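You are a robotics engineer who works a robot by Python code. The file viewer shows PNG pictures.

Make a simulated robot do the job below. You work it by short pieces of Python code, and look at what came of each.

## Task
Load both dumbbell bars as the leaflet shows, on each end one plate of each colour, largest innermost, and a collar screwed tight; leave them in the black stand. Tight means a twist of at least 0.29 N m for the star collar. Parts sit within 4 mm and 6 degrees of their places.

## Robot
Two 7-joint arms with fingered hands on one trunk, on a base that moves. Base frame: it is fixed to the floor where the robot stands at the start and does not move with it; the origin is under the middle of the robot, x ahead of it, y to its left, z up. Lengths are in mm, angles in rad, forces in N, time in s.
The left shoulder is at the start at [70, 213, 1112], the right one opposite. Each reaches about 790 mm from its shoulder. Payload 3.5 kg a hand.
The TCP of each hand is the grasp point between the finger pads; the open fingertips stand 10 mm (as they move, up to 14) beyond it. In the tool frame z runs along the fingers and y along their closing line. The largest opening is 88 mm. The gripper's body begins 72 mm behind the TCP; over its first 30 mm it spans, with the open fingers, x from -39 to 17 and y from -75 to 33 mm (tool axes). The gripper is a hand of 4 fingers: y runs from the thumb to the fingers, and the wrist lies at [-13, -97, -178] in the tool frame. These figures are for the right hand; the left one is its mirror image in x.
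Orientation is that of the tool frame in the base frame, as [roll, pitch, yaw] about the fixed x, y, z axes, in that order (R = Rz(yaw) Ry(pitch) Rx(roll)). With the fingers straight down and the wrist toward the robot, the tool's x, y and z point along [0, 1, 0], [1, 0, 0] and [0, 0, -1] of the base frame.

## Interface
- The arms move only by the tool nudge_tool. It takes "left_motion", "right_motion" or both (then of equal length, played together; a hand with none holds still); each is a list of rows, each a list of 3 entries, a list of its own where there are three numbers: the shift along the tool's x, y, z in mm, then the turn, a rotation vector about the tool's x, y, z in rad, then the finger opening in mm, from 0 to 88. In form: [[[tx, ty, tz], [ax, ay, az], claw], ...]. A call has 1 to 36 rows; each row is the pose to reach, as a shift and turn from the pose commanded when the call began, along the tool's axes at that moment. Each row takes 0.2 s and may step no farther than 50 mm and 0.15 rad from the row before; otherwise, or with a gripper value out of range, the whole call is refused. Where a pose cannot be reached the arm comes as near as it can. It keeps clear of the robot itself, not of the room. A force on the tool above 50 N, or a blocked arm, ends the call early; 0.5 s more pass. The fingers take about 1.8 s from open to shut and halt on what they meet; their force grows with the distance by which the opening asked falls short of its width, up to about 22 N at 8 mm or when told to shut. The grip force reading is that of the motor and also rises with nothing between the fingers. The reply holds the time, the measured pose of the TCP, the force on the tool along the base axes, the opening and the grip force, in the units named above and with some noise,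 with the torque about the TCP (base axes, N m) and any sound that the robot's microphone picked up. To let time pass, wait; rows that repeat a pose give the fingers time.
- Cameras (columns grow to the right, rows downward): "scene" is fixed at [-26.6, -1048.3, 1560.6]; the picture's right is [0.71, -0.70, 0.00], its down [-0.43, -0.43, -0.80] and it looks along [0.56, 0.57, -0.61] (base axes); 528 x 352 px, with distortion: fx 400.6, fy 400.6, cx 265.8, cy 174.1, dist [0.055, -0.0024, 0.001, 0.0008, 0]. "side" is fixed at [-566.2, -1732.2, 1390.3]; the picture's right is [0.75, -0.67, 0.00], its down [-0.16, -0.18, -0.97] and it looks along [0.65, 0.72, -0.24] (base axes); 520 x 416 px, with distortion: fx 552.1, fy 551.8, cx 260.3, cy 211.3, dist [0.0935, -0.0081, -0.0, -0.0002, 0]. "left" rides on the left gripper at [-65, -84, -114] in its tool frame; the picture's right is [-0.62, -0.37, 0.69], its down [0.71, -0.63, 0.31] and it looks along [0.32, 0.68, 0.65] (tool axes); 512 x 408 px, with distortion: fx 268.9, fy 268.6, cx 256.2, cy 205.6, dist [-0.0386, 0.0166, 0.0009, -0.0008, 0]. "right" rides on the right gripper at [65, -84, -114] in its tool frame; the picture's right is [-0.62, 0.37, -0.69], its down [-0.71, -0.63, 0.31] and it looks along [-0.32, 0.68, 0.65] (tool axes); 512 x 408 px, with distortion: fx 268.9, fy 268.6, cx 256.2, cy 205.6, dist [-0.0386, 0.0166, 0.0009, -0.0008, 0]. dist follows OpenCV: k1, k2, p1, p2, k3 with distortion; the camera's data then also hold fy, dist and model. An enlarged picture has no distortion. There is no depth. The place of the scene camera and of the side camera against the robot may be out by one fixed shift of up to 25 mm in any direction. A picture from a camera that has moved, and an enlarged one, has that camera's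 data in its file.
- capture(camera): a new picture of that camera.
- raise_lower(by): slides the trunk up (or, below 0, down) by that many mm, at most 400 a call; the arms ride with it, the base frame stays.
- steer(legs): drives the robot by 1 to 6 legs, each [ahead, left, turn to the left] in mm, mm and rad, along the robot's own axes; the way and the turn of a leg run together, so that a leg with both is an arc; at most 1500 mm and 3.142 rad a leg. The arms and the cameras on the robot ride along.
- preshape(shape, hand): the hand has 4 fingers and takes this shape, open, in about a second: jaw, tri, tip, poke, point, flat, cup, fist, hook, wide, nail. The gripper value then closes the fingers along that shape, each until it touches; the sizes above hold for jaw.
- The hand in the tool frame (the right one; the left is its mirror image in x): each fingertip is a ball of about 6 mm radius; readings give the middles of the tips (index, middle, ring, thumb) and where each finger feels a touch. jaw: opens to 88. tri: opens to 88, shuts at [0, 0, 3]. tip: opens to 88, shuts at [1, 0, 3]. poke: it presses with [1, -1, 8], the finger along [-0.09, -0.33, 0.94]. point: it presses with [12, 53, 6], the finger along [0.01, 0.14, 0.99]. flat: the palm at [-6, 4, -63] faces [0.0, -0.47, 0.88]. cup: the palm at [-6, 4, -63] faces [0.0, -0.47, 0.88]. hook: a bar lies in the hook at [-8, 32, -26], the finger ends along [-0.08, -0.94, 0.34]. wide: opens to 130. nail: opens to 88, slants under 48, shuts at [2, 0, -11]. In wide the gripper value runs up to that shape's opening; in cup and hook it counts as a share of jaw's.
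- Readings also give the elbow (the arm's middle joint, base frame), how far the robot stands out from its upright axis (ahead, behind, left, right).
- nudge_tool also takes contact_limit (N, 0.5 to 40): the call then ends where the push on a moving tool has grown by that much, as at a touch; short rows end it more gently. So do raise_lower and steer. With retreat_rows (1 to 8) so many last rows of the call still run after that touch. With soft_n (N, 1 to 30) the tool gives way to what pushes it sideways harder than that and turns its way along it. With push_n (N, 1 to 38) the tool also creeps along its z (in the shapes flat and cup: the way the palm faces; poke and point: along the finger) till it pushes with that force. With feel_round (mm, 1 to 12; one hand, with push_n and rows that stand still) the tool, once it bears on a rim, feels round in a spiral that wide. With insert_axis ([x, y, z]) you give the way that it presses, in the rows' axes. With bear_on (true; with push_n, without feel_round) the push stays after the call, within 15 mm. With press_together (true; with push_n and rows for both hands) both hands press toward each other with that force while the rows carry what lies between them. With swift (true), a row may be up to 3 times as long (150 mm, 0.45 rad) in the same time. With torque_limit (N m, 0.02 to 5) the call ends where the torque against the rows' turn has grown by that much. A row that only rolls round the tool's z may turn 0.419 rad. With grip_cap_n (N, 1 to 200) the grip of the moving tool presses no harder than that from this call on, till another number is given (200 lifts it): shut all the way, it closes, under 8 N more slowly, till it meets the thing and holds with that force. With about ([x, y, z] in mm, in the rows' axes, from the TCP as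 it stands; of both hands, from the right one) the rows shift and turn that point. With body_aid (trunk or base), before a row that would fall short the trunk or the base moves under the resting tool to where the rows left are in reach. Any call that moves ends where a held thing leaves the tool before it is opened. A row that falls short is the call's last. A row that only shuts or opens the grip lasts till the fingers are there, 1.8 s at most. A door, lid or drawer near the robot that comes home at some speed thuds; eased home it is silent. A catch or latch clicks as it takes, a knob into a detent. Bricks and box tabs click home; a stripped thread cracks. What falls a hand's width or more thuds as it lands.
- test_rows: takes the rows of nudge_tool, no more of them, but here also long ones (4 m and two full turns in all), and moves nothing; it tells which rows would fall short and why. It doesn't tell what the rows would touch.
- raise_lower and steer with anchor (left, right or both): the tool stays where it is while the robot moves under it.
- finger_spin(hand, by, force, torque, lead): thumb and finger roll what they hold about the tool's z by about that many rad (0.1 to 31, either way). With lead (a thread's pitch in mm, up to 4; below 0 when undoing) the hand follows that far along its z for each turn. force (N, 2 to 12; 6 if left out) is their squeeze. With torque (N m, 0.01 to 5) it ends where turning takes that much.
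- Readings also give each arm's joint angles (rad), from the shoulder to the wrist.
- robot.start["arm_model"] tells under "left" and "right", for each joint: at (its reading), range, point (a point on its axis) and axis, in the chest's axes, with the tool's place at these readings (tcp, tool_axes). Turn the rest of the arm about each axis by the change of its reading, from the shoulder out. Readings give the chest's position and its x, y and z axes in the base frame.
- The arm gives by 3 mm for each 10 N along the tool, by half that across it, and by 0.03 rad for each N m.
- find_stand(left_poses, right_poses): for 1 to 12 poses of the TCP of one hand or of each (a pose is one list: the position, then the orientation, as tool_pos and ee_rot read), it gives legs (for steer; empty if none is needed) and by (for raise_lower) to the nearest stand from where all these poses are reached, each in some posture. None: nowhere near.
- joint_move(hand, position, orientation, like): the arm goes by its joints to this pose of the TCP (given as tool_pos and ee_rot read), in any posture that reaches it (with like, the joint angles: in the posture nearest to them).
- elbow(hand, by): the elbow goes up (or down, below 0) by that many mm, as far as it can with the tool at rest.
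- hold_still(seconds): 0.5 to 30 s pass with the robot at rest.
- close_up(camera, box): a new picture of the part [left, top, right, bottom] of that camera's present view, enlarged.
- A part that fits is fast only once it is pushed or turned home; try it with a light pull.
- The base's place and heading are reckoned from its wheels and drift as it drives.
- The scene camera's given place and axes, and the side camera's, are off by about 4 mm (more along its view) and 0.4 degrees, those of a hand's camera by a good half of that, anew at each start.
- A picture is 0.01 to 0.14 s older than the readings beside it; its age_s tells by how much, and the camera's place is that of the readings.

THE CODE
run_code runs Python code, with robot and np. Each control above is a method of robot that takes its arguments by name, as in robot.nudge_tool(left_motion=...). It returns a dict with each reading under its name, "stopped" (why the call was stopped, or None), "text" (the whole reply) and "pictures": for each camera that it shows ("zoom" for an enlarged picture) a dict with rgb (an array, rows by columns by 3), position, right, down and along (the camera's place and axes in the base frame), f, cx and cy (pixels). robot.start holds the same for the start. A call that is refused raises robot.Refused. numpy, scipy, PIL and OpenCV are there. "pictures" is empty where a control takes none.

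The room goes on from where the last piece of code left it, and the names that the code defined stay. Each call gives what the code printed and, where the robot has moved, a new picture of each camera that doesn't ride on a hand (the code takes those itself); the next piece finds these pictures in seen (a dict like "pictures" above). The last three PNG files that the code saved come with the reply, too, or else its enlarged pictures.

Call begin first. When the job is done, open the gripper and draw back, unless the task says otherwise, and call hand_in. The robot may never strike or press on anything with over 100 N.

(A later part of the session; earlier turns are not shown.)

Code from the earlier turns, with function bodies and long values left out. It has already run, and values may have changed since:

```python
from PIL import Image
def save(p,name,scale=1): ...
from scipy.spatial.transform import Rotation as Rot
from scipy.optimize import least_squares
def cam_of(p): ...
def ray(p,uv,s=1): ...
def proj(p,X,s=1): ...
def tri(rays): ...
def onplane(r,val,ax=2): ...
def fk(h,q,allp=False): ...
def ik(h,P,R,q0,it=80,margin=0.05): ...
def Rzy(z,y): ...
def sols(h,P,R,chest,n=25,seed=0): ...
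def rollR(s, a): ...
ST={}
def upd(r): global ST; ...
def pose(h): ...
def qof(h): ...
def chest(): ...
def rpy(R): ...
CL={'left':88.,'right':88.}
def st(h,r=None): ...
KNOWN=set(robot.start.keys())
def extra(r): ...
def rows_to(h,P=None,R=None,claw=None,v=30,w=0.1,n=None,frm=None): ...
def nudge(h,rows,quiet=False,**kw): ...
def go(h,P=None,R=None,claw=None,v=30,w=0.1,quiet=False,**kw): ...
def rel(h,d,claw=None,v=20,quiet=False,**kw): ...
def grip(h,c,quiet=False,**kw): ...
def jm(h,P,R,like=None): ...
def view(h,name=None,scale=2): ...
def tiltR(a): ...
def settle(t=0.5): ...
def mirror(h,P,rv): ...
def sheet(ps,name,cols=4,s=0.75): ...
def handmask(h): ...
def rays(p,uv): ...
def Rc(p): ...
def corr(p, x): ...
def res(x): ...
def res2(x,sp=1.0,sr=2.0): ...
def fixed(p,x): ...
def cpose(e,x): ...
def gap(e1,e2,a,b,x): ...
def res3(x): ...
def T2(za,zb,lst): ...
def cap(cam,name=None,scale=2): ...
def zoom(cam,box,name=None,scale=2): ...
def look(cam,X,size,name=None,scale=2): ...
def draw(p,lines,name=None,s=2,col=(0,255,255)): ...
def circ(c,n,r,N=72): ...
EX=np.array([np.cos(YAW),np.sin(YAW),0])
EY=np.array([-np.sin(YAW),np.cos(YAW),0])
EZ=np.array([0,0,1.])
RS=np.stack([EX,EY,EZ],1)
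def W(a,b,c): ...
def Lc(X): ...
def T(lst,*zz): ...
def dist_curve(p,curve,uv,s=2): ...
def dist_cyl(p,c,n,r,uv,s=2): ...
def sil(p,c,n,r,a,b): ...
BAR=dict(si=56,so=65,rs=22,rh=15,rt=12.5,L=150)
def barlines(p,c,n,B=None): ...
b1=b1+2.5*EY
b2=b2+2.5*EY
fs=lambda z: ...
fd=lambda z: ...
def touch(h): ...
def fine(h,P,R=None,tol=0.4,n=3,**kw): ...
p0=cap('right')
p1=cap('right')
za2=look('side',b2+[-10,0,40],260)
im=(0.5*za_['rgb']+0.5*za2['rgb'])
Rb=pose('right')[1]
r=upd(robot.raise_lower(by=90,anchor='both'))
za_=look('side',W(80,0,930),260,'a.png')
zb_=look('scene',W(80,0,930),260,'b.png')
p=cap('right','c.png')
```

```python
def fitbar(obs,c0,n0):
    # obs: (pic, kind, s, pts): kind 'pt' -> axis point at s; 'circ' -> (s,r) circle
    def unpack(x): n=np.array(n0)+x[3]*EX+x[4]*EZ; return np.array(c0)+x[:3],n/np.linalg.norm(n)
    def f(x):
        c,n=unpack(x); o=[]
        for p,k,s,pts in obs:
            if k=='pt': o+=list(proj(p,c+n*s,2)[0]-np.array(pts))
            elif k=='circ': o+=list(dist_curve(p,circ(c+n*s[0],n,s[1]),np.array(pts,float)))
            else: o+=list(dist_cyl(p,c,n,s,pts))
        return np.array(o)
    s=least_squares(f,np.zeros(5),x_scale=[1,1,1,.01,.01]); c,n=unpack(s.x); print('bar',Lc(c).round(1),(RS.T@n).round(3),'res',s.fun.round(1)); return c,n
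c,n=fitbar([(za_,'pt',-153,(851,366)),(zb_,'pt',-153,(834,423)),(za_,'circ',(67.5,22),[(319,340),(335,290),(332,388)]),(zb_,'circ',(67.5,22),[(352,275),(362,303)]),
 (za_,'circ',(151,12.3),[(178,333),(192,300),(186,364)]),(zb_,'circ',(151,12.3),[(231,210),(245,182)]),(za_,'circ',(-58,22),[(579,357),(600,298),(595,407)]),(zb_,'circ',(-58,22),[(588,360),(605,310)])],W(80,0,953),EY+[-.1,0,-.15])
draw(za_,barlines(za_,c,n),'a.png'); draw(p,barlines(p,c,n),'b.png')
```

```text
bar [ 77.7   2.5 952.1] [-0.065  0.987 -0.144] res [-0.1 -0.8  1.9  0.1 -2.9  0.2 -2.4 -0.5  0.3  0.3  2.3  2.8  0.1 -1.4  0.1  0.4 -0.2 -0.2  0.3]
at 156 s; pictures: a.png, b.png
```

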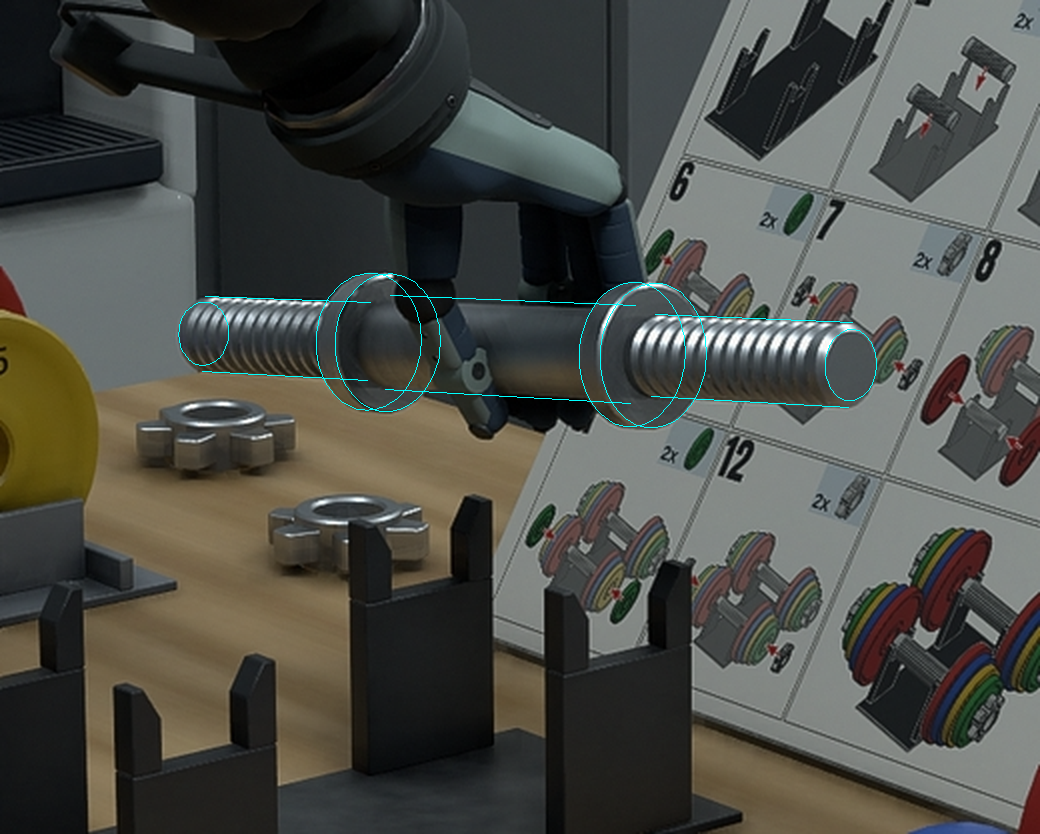

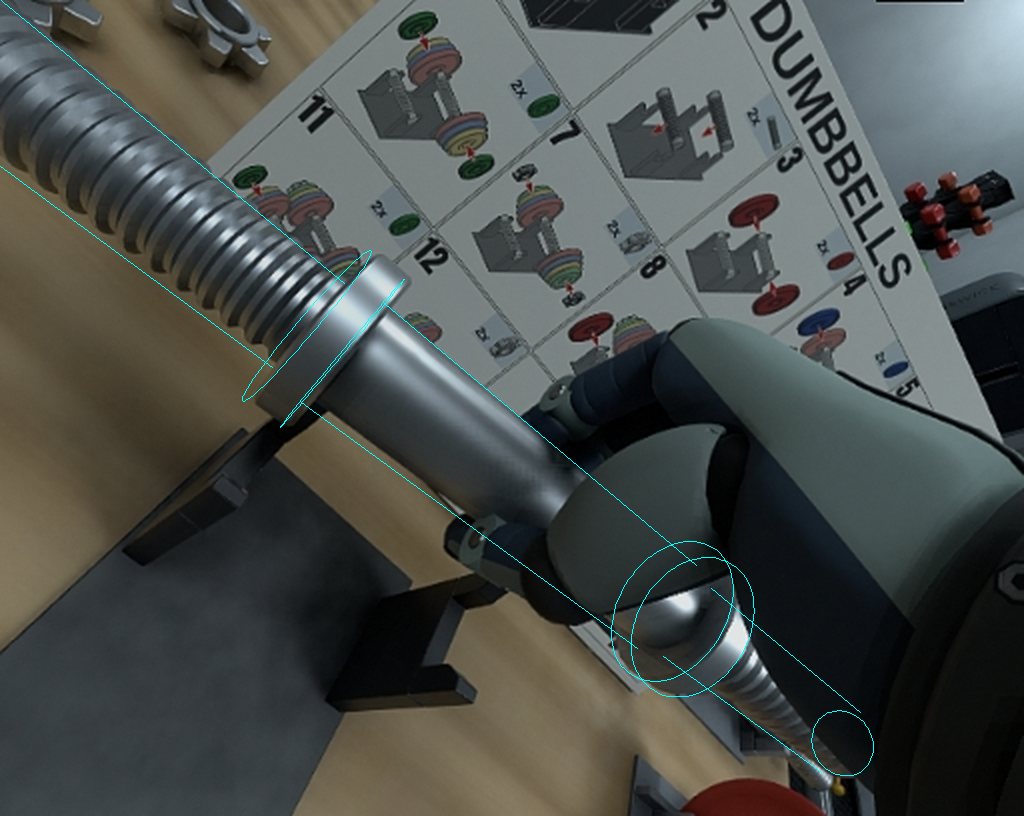

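```python
def align_rot(a,b):
    a=np.array(a,float)/np.linalg.norm(a); b=np.array(b,float)/np.linalg.norm(b); v=np.cross(a,b); s=np.linalg.norm(v)
    return np.eye(3) if s<1e-9 else Rot.from_rotvec(v/s*np.arctan2(s,a@b)).as_matrix()
def carry_to(h,c,n,c1,n1,**kw):
    P,R=pose(h); Q=align_rot(n,n1); return go(h,np.array(c1)+Q@(P-c),Q@R,**kw)
carry_to('right',c-0.8*EY,n,W(80,0,916),EY,v=5,w=0.02); settle(1.5); st('right'); print(ST.get('right_touch'))
za_=look('side',W(80,0,905),260); zb_=look('scene',W(80,0,905),240)
draw(za_,barlines(za_,W(80,0,916),EY),'a.png'); draw(zb_,barlines(zb_,W(80,0,916),EY),'b.png')
```

```text
r P [ 586.4 -352.8  896.8] z [ 0.114  0.125 -0.986] y [ 0.987 -0.13   0.097] F [  0.7   0.3 -14.3] T [ 0.06 -0.09  0.  ] gap 8.2 g 21.8  
   extra {'right_touch': [[5.6, 10.9, -11.3], [-9.0, 6.4, -6.1], [-25.1, 13.3, -15.1], [0.8, -11.9, -11.2]], "right joints allow a turn about the tool's z of": [1.222, -4.014]}
r P [ 586.5 -352.9  896.8] z [ 0.114  0.125 -0.986] y [ 0.987 -0.13   0.097] F [ -0.4   0.4 -13.6] T [ 0.05 -0.04 -0.01] gap 7.6 g 22.2  
[[6.4, 11.1, -11.4], [-9.0, 6.9, -5.5], [-25.9, 14.1, -15.4], [-0.6, -13.0, -11.1]]
at 161 s; pictures: scene, side, a.png, b.png
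```

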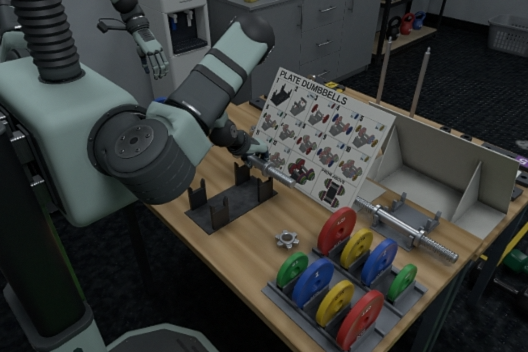

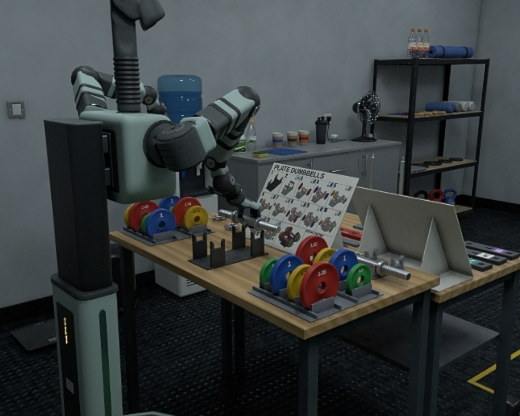

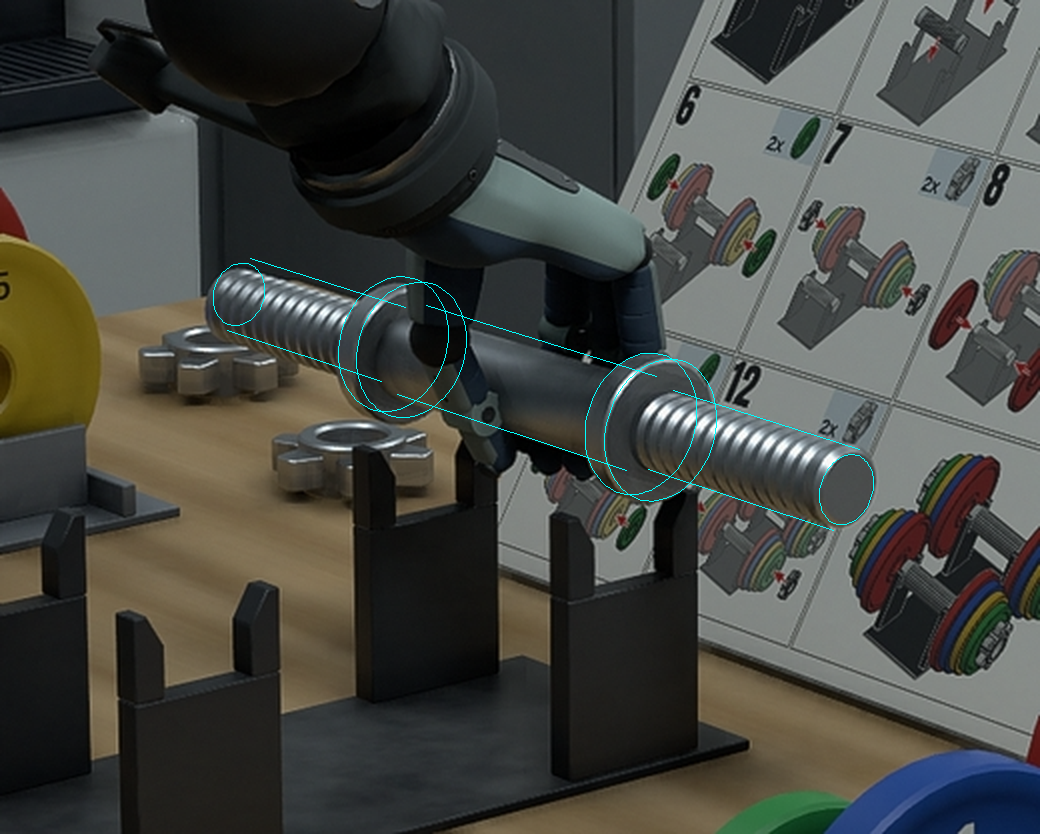

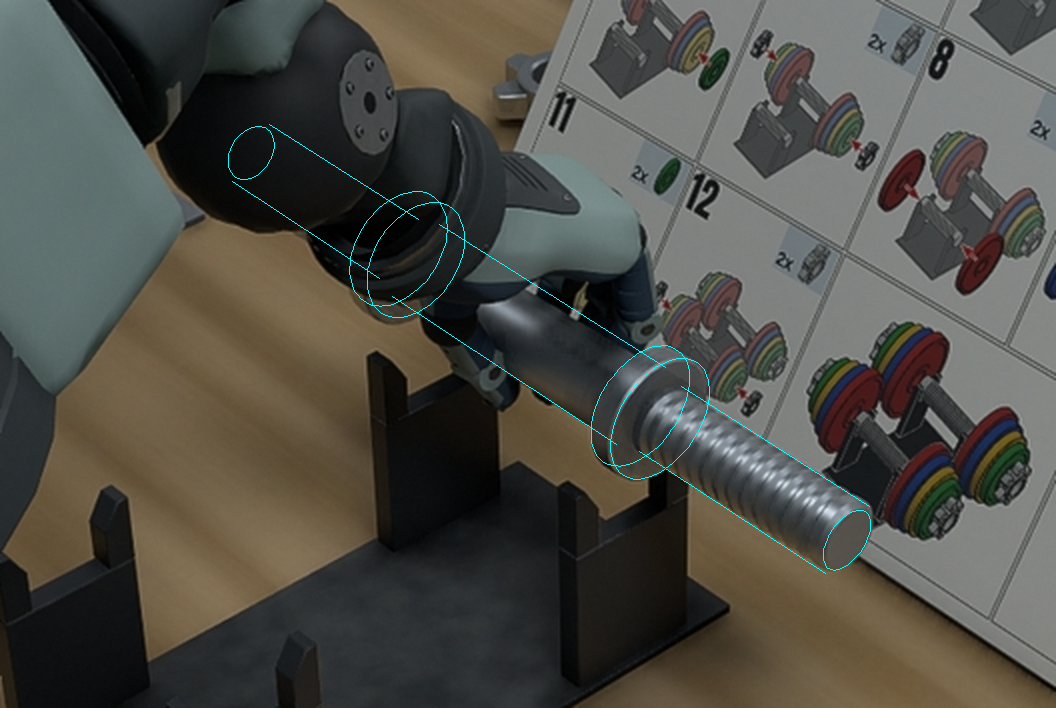

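```python
r=rel('right',[0,0,-42],v=3,contact_limit=7); r=settle(1); st('right'); print(r['right_mean force'],r.get('right_touch'))
za_=look('side',W(80,0,885),260); draw(za_,barlines(za_,W(80,0,878),EY),'a.png')
```

```text
r P [ 587.7 -353.7  858.6] z [ 0.114  0.125 -0.986] y [ 0.987 -0.13   0.097] F [  0.3   0.3 -12.9] T [ 0.   -0.04  0.  ] gap 8.3 g 22.5 STOP stopped in row 19 (right hand): the force on the tool changed by as much as was asked; the commanded pose now lies on the row's line, as far along as the tool got 
   extra {'right_touch': [[6.8, 12.1, -11.7], [-7.7, 6.8, -6.2], [-24.8, 13.6, -15.0], [0.4, -12.6, -10.3]], "right joints allow a turn about the tool's z of": [1.222, -4.014], 'stopped in row 19 (right hand)': "the force on the tool changed by as much as was asked; the commanded pose now lies on the row's line, as far along as the tool got"}
r P [ 587.8 -353.6  858.6] z [ 0.114  0.125 -0.986] y [ 0.987 -0.13   0.097] F [ -0.4  -0.1 -11.7] T [ 0.02 -0.04 -0.03] gap 8.3 g 22.0  
[-0.13, 0.13, -12.48] [[6.3, 12.6, -11.1], [-8.5, 5.9, -6.3], [-24.7, 14.3, -15.1], [1.0, -13.3, -11.5]]
at 166 s; pictures: scene, side, a.png
```

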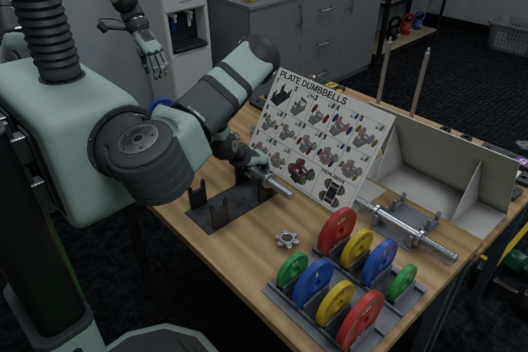

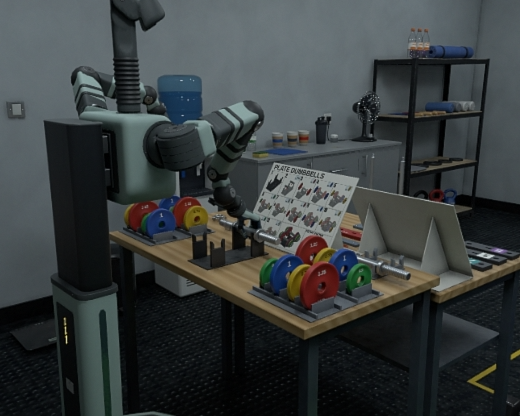

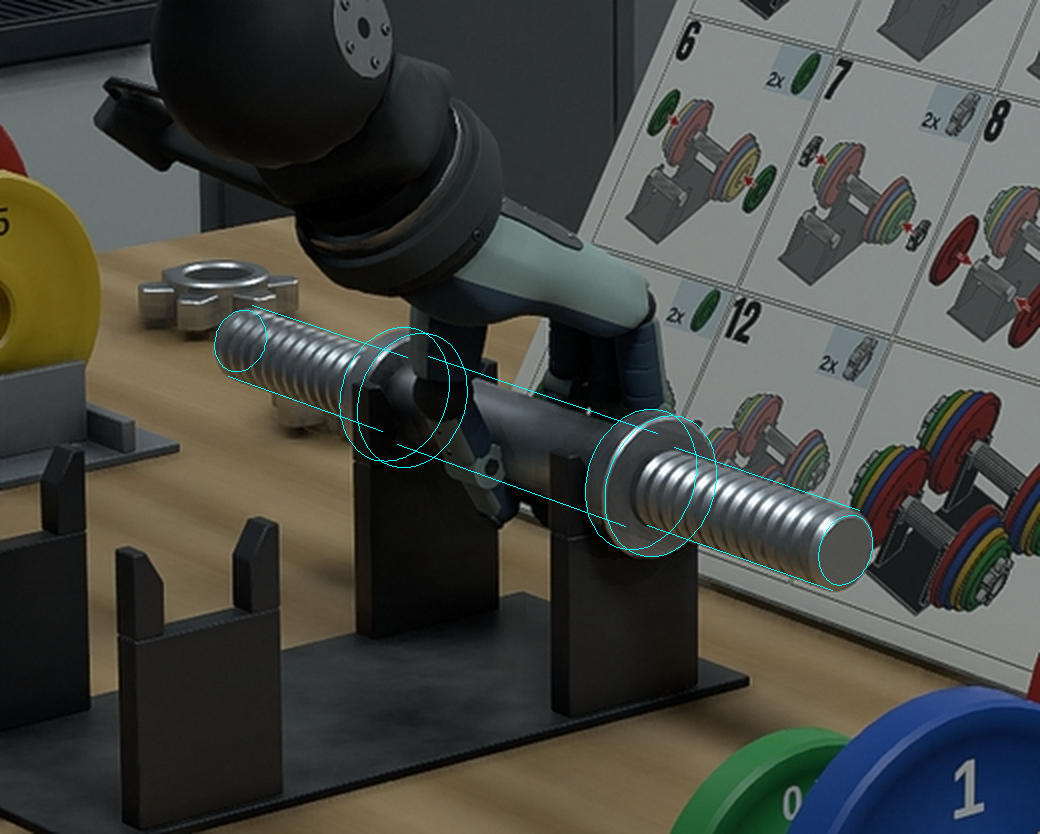

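```python
def nudge(h,rows,quiet=False,**kw):
    r=upd(robot.nudge_tool(**{h+'_motion':rows},**kw)); CL[h]=rows[-1][2]
    if not quiet or r['stopped']: st(h,r)
    e={k:v for k,v in r.items() if k not in KNOWN and not any(s in k for s in('mean force','_touch','joints allow','stopped in'))}
    if e: print('   extra',e)
    return r
def st(h,r=None):
    P,R=pose(h)
    print(h[0],'P',P.round(1),'loc',Lc(P).round(1),'z',(RS.T@R[:,2]).round(3),'y',(RS.T@R[:,1]).round(3),'F',np.array(ST[h+'_ft_force']),'T',np.array(ST[h+'_wrist_torque']),'gap',ST[h+'_finger_gap'],'g',ST[h+'_grasp_force'], ('STOP '+str(r['stopped'])[:90]) if r and r['stopped'] else '')
def upd(r):
    for k in [k for k in ST if '_touch' in k]: del ST[k]
    for k,v in r.items():
        if k not in('pictures','text','stopped'): ST[k]=v
    return r
rel('right',[0,0,-2],v=2,quiet=True)
for c in (12,18,26,40,56): grip('right',c,quiet=True)
settle(); st('right')
rel('right',[0,0,70],v=10,contact_limit=8)
Rb=RS@tiltR(-0.03)
go('right',[600,-500,1010],Rb,quiet=True)
r=upd(robot.raise_lower(by=-60,anchor='both')); print(r['stopped'],ST['chest position'])
go('right',[690,-745,1000],Rb,quiet=True)
print(robot.test_rows(right_motion=rows_to('right',b1+[0,0,-12],Rb))['text'][:100])
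go('right',b1+[0,-3,70],Rb); settle(); fine('right',b1+[0,-1,60],Rb); print(qof('right'),ST['right_elbow'])
p=cap('right'); draw(p,barlines(p,b1,EY),'a.png')
z=look('side',b1+[-60,0,80],330,'b.png'); z=look('scene',W(80,0,878),240); draw(z,barlines(z,W(80,0,878),EY),'c.png')
```

```text
r P [ 588.5 -353.   859.2] loc [ 84.1   1.7 859.2] z [ 0.107  0.128 -0.986] y [ 0.992 -0.086  0.097] F [ 0.5 -0.6 -0.4] T [0.01 0.01 0.  ] gap 54.9 g 0.0 
r P [ 588.1 -353.   926.5] loc [ 83.7   1.7 926.5] z [ 0.107  0.128 -0.986] y [ 0.992 -0.086  0.097] F [-0.6 -0.3 -0.2] T [-0.01  0.    0.01] gap 54.9 g 0.0 
None [118.7, -351.6, 1153.5]
every row is in reach
right fingertips at the last pose, as now bent (base frame): [[759.0, -734.0, 
r P [ 725.8 -740.1  902.1] loc [ 239.1 -378.7  902.1] z [-0.032 -0.001 -1.   ] y [ 1.     0.001 -0.032] F [0.1 0.  0.3] T [ 0.   -0.01 -0.01] gap 55.1 g 0.1 
r P [ 724.2 -737.2  894.4] loc [ 237.3 -375.9  894.4] z [-0.03  -0.002 -1.   ] y [ 1.     0.002 -0.03 ] F [ 0.5 -0.6 -0.4] T [ 0.    0.01 -0.02] gap 55.1 g 0.2 
[ 2.089  0.726  0.44   1.379  0.387 -0.091 -0.778] [390.3, -759.4, 1241.4]
at 188 s; pictures: scene, side, a.png, b.png, c.png
```

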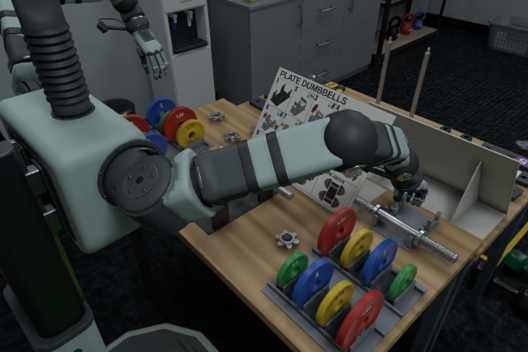

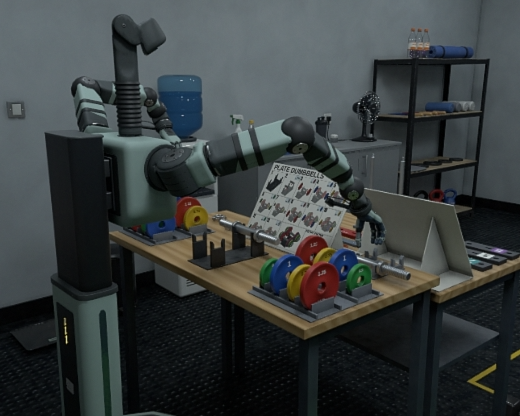

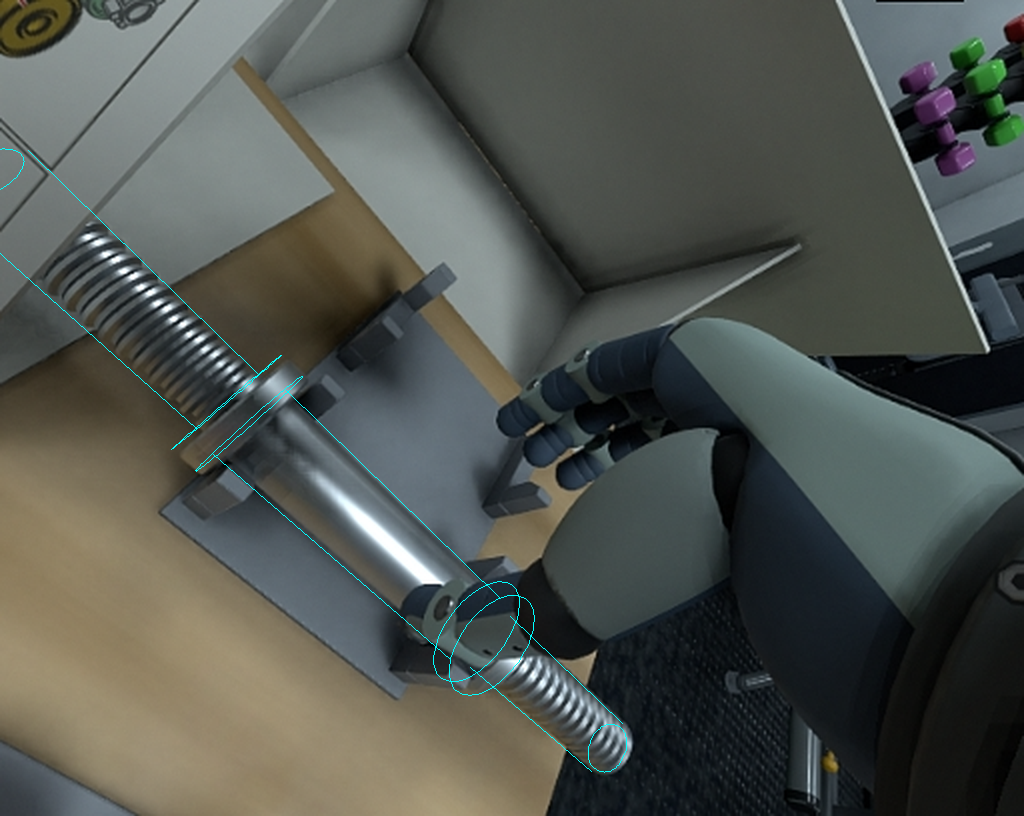

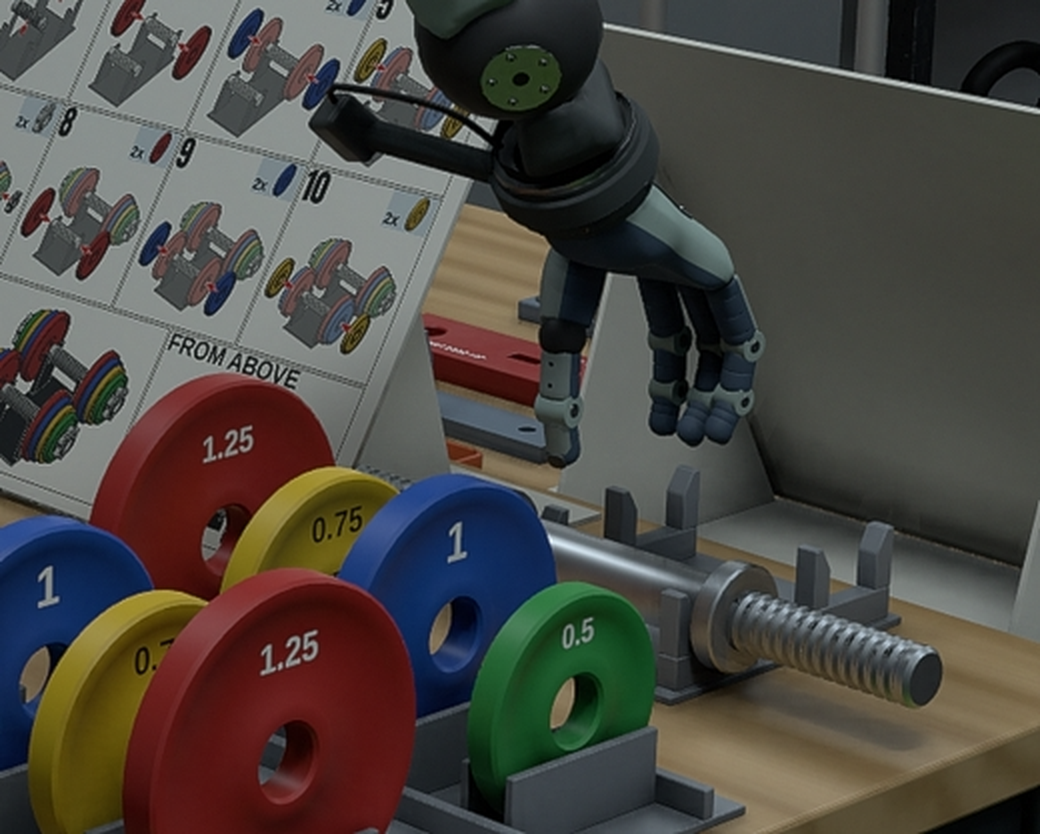

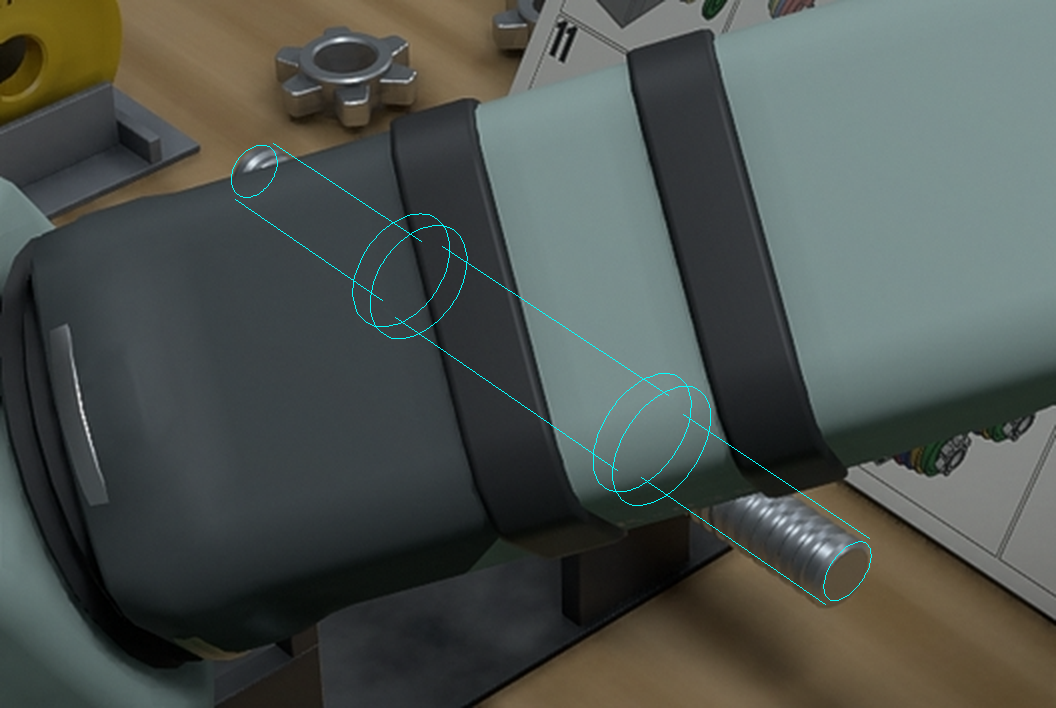

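```python
BAR.update(si=57,so=66,L=152)
G=b1+2*EY+[0,0,-13]
r=go('right',G+[0,0,10],Rb,v=8,contact_limit=6)
if not r['stopped']:
    fine('right',G,Rb,contact_limit=6)
    r=grip('right',0); r=settle(1); st('right'); print(r['right_mean force'],r.get('right_touch'))
    r=rel('right',[0,0,10],v=3); r=settle(1); st('right'); print(r['right_mean force'],r.get('right_touch'))
z=look('side',b1+[-10,0,30],280); draw(z,barlines(z,b1+[0,0,12],EY),'a.png'); p=cap('right'); draw(p,barlines(p,b1+[0,0,12],EY),'b.png')
```

```text
r P [ 729.2 -734.8  830.1] loc [ 242.2 -373.3  830.1] z [-0.03  -0.002 -1.   ] y [ 1.     0.002 -0.03 ] F [-1.6  0.  -0.7] T [ 0.01 -0.03 -0.02] gap 55.1 g 0.0 
r P [ 726.2 -734.   821.2] loc [ 239.2 -372.6  821.2] z [-0.026  0.004 -1.   ] y [ 1.    -0.007 -0.026] F [-0.4  0.1  0.6] T [-0.01 -0.02  0.  ] gap 55.1 g 0.0 
r P [ 724.8 -734.7  819. ] loc [ 237.8 -373.4  819. ] z [-0.029  0.003 -1.   ] y [ 1.    -0.005 -0.029] F [-0.8  0.8 -0.4] T [0.02 0.   0.02] gap 13.9 g 21.9 
r P [ 724.2 -735.4  817.6] loc [ 237.3 -374.1  817.6] z [-0.032  0.006 -0.999] y [ 0.999 -0.008 -0.032] F [-1.6 -0.1 -4.4] T [ 0.07  0.02 -0.04] gap 9.9 g 21.5 
[-1.24, -0.34, -1.72] [[7.6, 10.9, -5.5], [-8.7, 7.6, -2.2], [-23.5, 8.4, -4.2], [0.8, -11.7, -8.3]]
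r P [ 726.8 -735.2  825.7] loc [ 239.8 -373.8  825.7] z [-0.033  0.006 -0.999] y [ 0.999 -0.007 -0.033] F [ -1.   -0.1 -13.5] T [0.05 0.   0.04] gap 9.8 g 22.0 
r P [ 726.5 -735.4  825.6] loc [ 239.6 -374.   825.6] z [-0.031  0.006 -1.   ] y [ 1.    -0.007 -0.031] F [ -1.2  -0.5 -13.5] T [ 0.06 -0.03 -0.05] gap 9.7 g 22.1 
[-0.46, -0.15, -13.41] [[9.8, 9.5, -5.2], [-9.4, 6.6, -2.9], [-22.7, 9.0, -2.9], [1.0, -12.9, -8.1]]
at 200 s; pictures: scene, side, a.png, b.png
```

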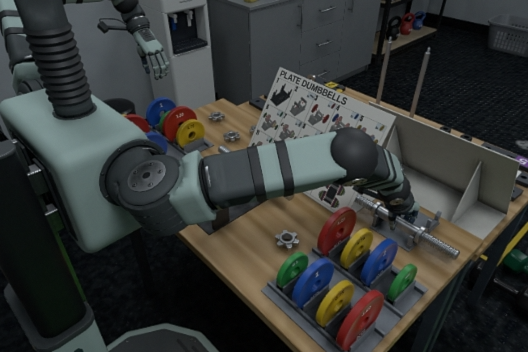

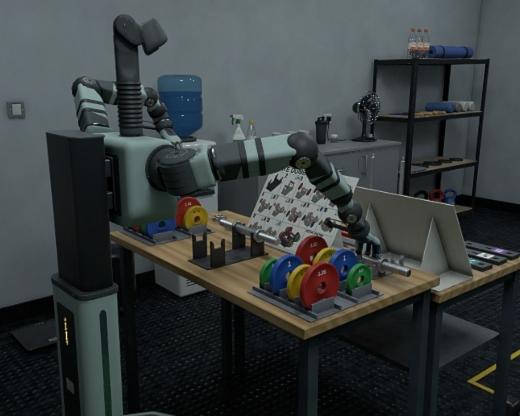

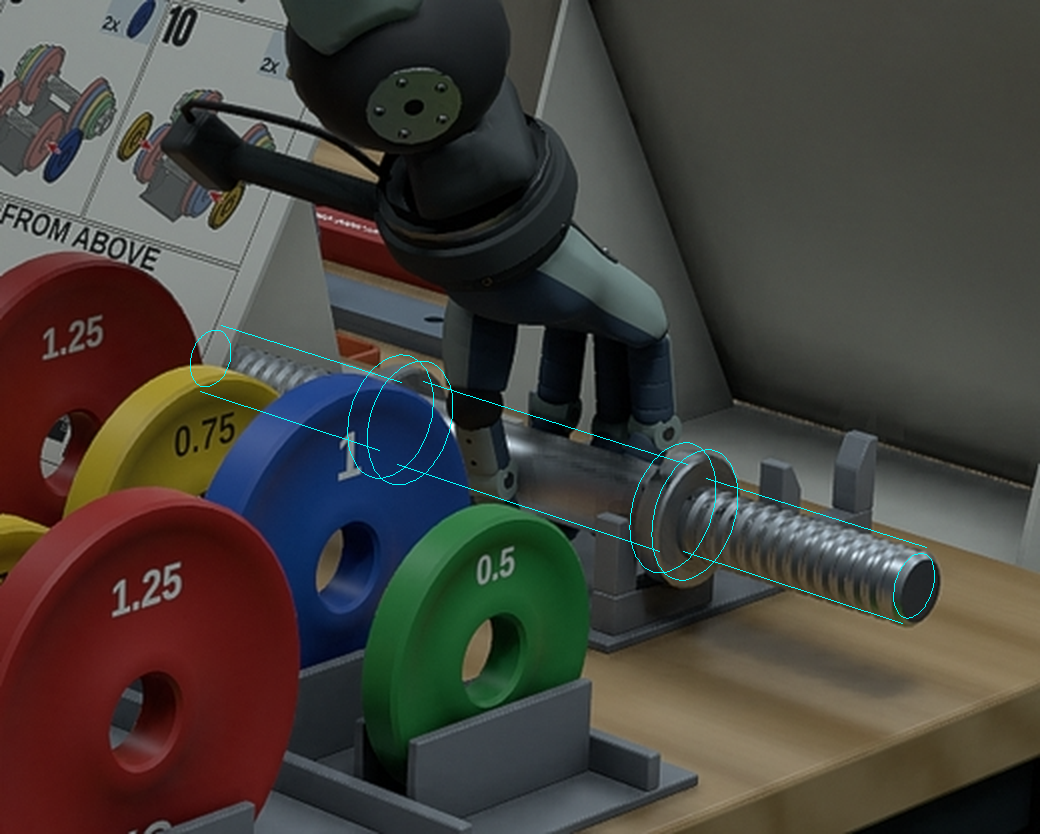

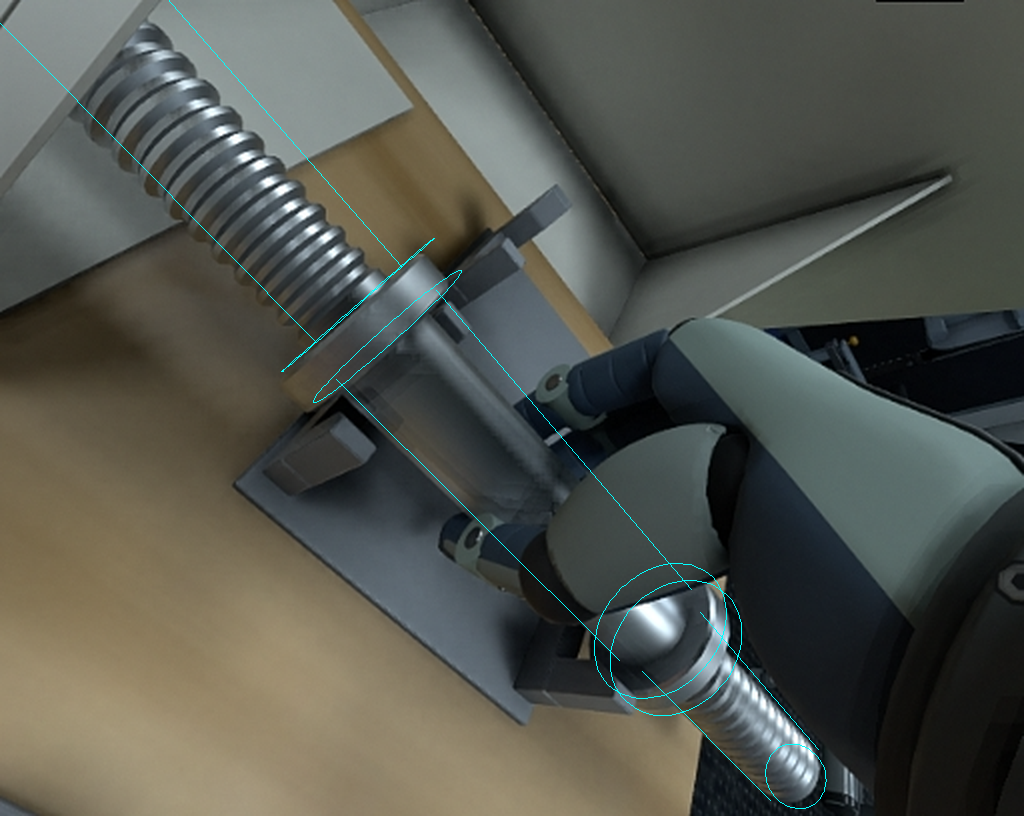

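```python
P,R=pose('right')
r=go('right',P+[1,0,20],Rot.from_rotvec([0,0,-0.05]).as_matrix()@R,v=3,contact_limit=4); settle(1)
z=look('side',b1+[-10,0,30],280); draw(z,barlines(z,b1+[0,0,28],EY),'a.png'); p=cap('right'); draw(p,barlines(p,b1+[0,0,28],EY),'b.png'); st('right'); print(ST.get('right_touch'))
```

```text
r P [ 724.5 -732.   836.7] loc [ 237.4 -370.7  836.7] z [-0.031  0.014 -0.999] y [ 0.999 -0.037 -0.032] F [  0.    0.1 -12.7] T [0.12 0.01 0.11] gap 11.0 g 22.1 STOP stopped in row 9 (right hand): the force on the tool changed by as much as was asked; the 
r P [ 726.6 -734.4  836.7] loc [ 239.6 -373.   836.7] z [-0.029  0.008 -1.   ] y [ 0.999 -0.045 -0.03 ] F [ -0.5   0.  -13.4] T [ 0.06 -0.02  0.  ] gap 10.7 g 22.4 
[[4.4, 12.9, -9.4], [-9.4, 6.9, -2.8], [-22.9, 9.7, -3.5], [-0.4, -12.3, -9.9]]
at 203 s; pictures: scene, side, a.png, b.png
```

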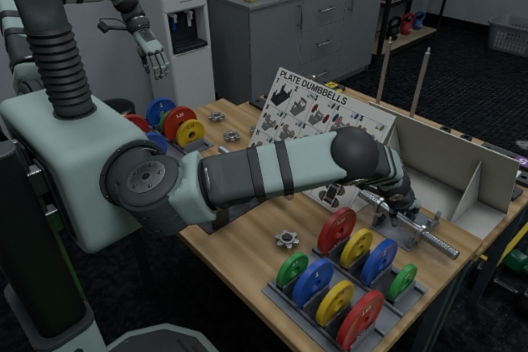

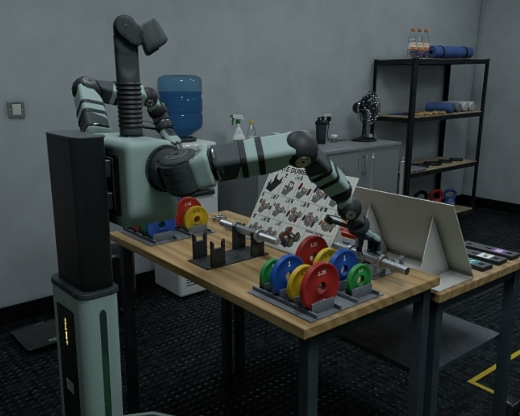

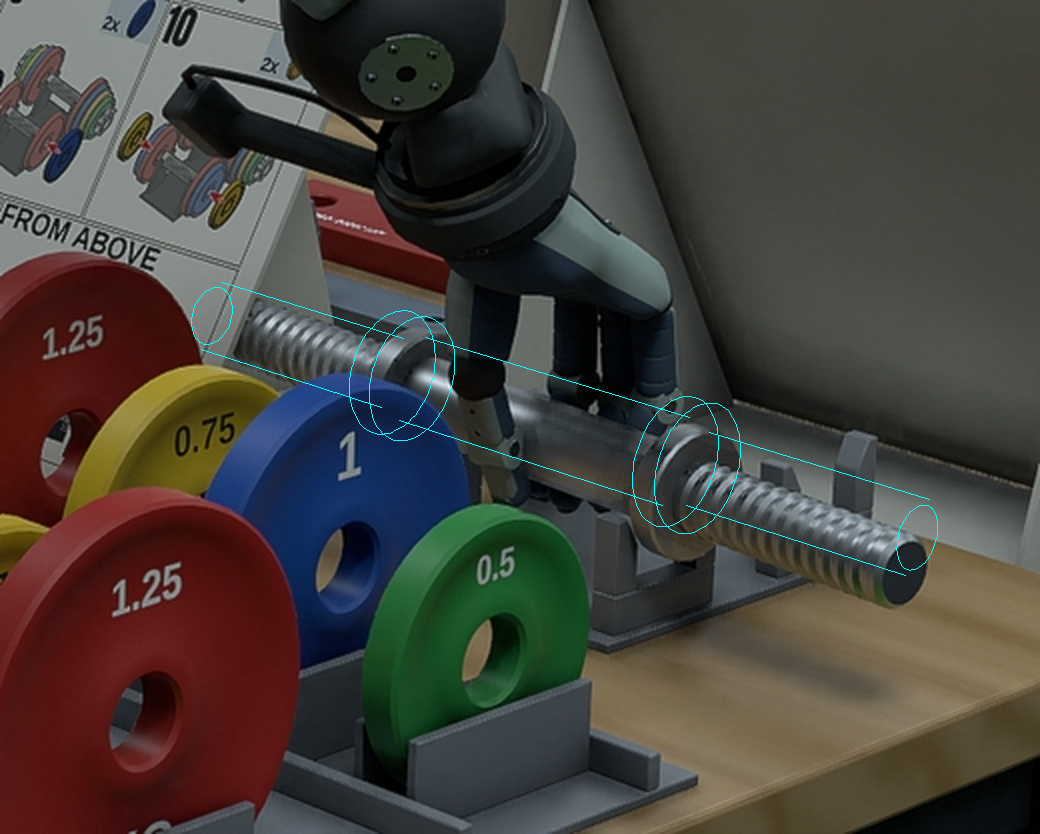

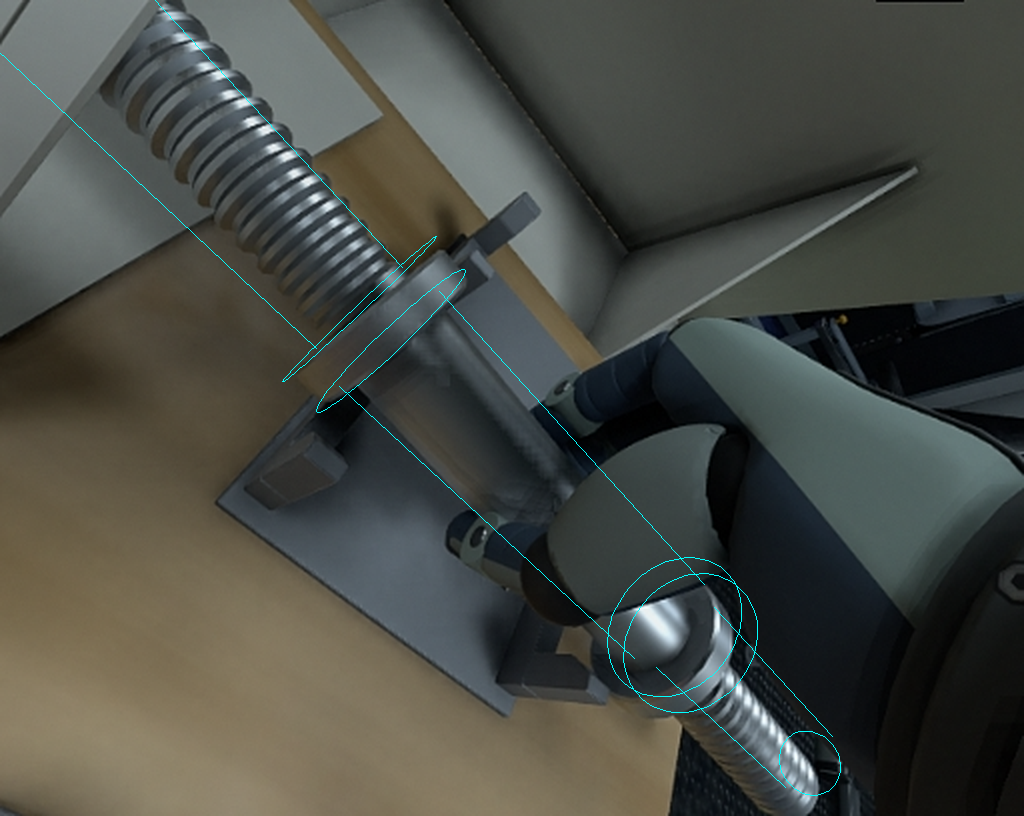

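```python
r=rel('right',[3,0,12],v=3,contact_limit=6)
if not r['stopped']: r=rel('right',[24,0,16],v=4,contact_limit=6)
if not r['stopped']: r=rel('right',[0,-30,6],v=5,contact_limit=6)
settle()
z=look('side',b1+[0,-10,50],300,'a.png'); p=cap('right','b.png'); print(ST.get('right_touch'))
```

```text
r P [ 730.7 -733.6  852.6] loc [ 243.7 -372.   852.6] z [-0.029  0.008 -1.   ] y [ 0.999 -0.045 -0.03 ] F [ -0.6   0.5 -14.6] T [0.08 0.05 0.04] gap 10.1 g 22.0 
r P [ 754.2 -733.3  869.5] loc [ 267.1 -370.6  869.5] z [-0.029  0.008 -1.   ] y [ 0.999 -0.045 -0.03 ] F [  0.5  -0.6 -13.5] T [0.07 0.01 0.02] gap 10.1 g 21.6 
r P [ 754.  -765.9  875.8] loc [ 268.4 -403.2  875.8] z [-0.029  0.01  -1.   ] y [ 0.999 -0.044 -0.03 ] F [  0.7  -1.2 -13.1] T [ 0.04  0.06 -0.02] gap 9.0 g 22.0 
[[7.5, 14.2, -10.9], [-8.3, 7.9, -4.1], [-23.3, 9.4, -6.2], [1.0, -11.7, -8.6]]
at 211 s; pictures: scene, side, a.png, b.png
```

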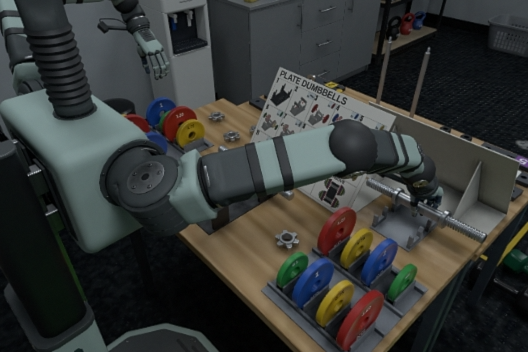

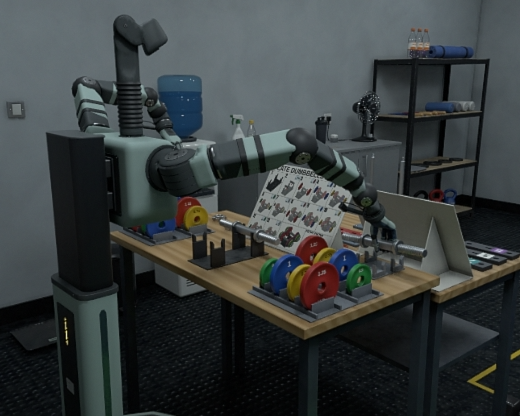

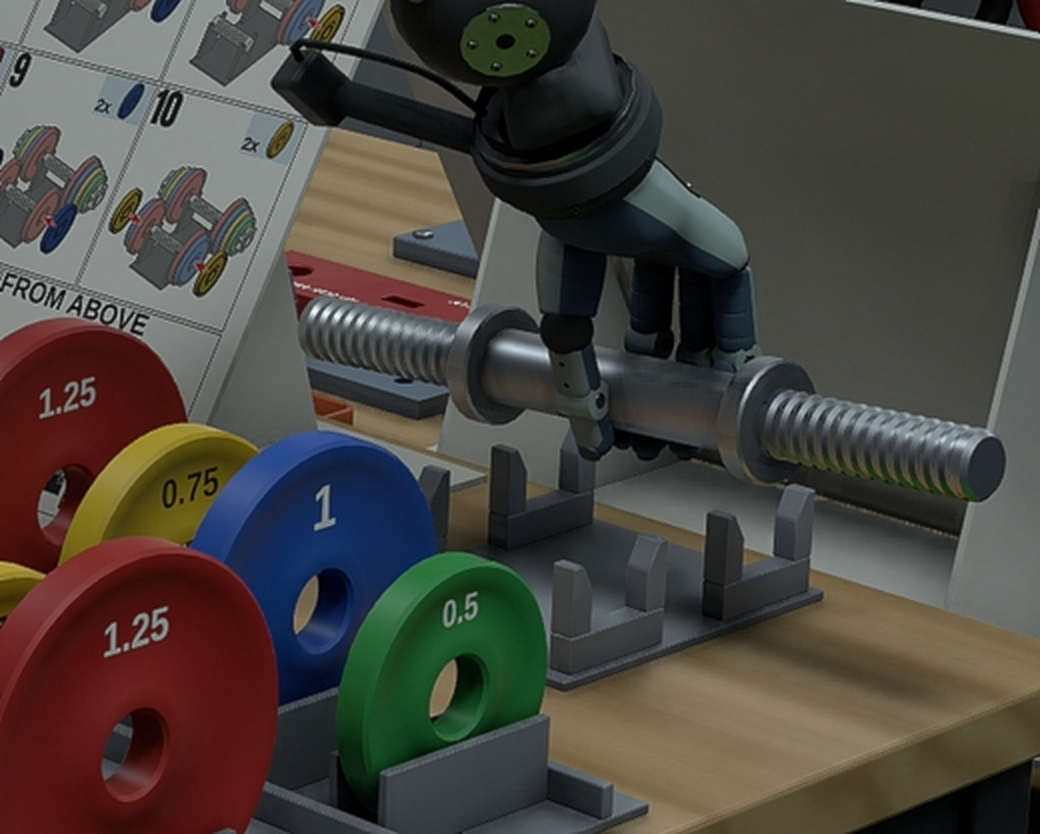

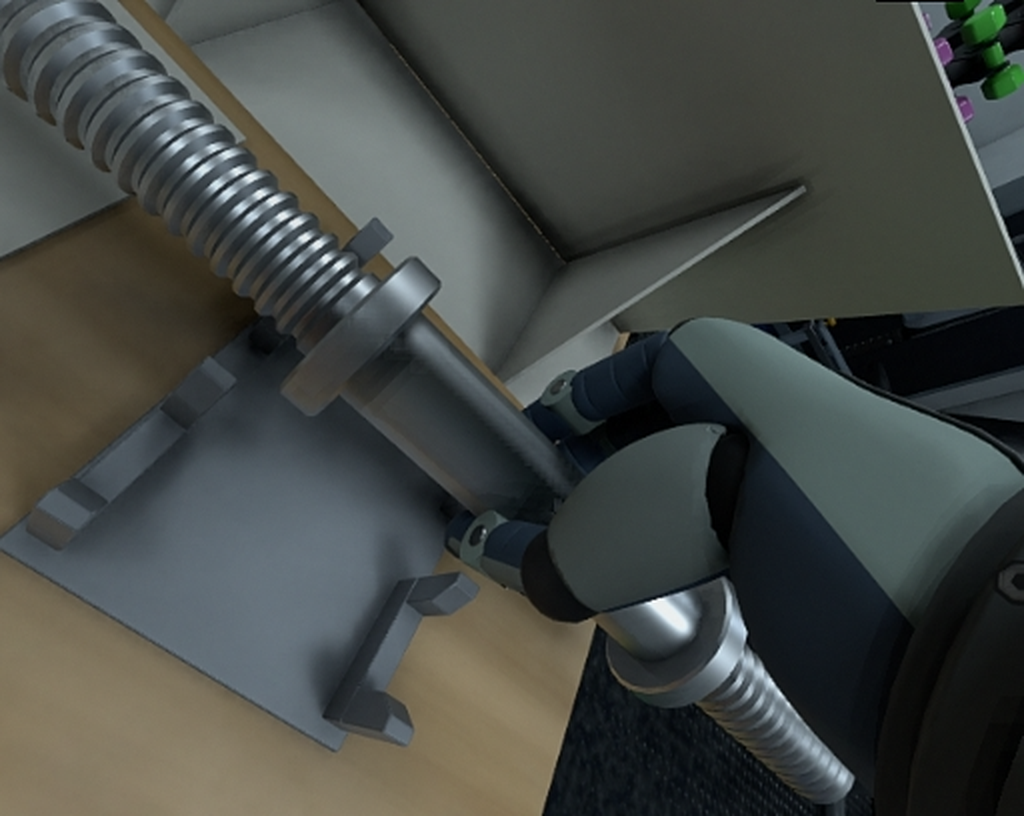

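```python
rel('right',[0,-45,10],v=8,quiet=True)
go('right',[730,-812,1000],v=10,quiet=True)
go('right',[650,-780,1000],v=14,quiet=True)
r=upd(robot.raise_lower(by=115,anchor='both')); print(r['stopped'],ST['chest position'],ST['trunk travel left (down, up)'])
go('right',[560,-480,980],v=16); print(qof('right'),ST['right_elbow'],ST.get('right_touch'))
for a in (0,-0.2,-0.35,0.2):
    R=Rot.from_rotvec([0,0,-0.07]).as_matrix()@Rot.from_rotvec(0.1*EX).as_matrix()@RS@tiltR(a)
    for zz in (930,858):
        print(a,zz,robot.test_rows(right_motion=rows_to('right',W(-80,0,zz),R))['text'].split('right fingertips')[0][:260])
```

```text
None [121.6, -354.7, 1265.4] [-830.0, 10.0]
r P [ 561.1 -479.9  977.2] loc [  62.6 -126.4  977.2] z [-0.03   0.006 -1.   ] y [ 0.998 -0.047 -0.031] F [  0.4  -0.2 -13.5] T [0.03 0.04 0.01] gap 7.6 g 22.0 
[2.091 0.251 0.716 2.197 0.888 0.548 0.295] [442.5, -624.7, 1394.8] [[5.8, 14.3, -10.9], [-9.5, 8.2, -5.6], [-22.9, 10.4, -7.6], [0.5, -11.3, -11.3]]
0 930 right hand would fall short: row 9 (row 9: the arm would meet the robot's body; short by 15.0 mm and 0.0 rad; another posture of the arm reaches the last pose; with body_aid the robot looks for a place from which the rows are in reach)

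0 858 every row is in reach

-0.2 930 every row is in reach

-0.2 858 every row is in reach

-0.35 930 every row is in reach

-0.35 858 every row is in reach

0.2 930 right hand would fall short: row 6, 7, 8, 9 (row 6: the arm would meet the robot's body; short by 18.0 mm and 0.017 rad; another posture of the arm reaches the last pose; with body_aid the robot looks for a place from which the rows are in reach)

0.2 858 right hand would fall short: row 7, 8, 9, 10 (row 7: the arm would meet the robot's body; short by 25.0 mm and 0.035 rad; another posture of the arm reaches the last pose; with body_aid the robot looks for a place from which the rows are in reach)
at 228 s; pictures: scene, side
```

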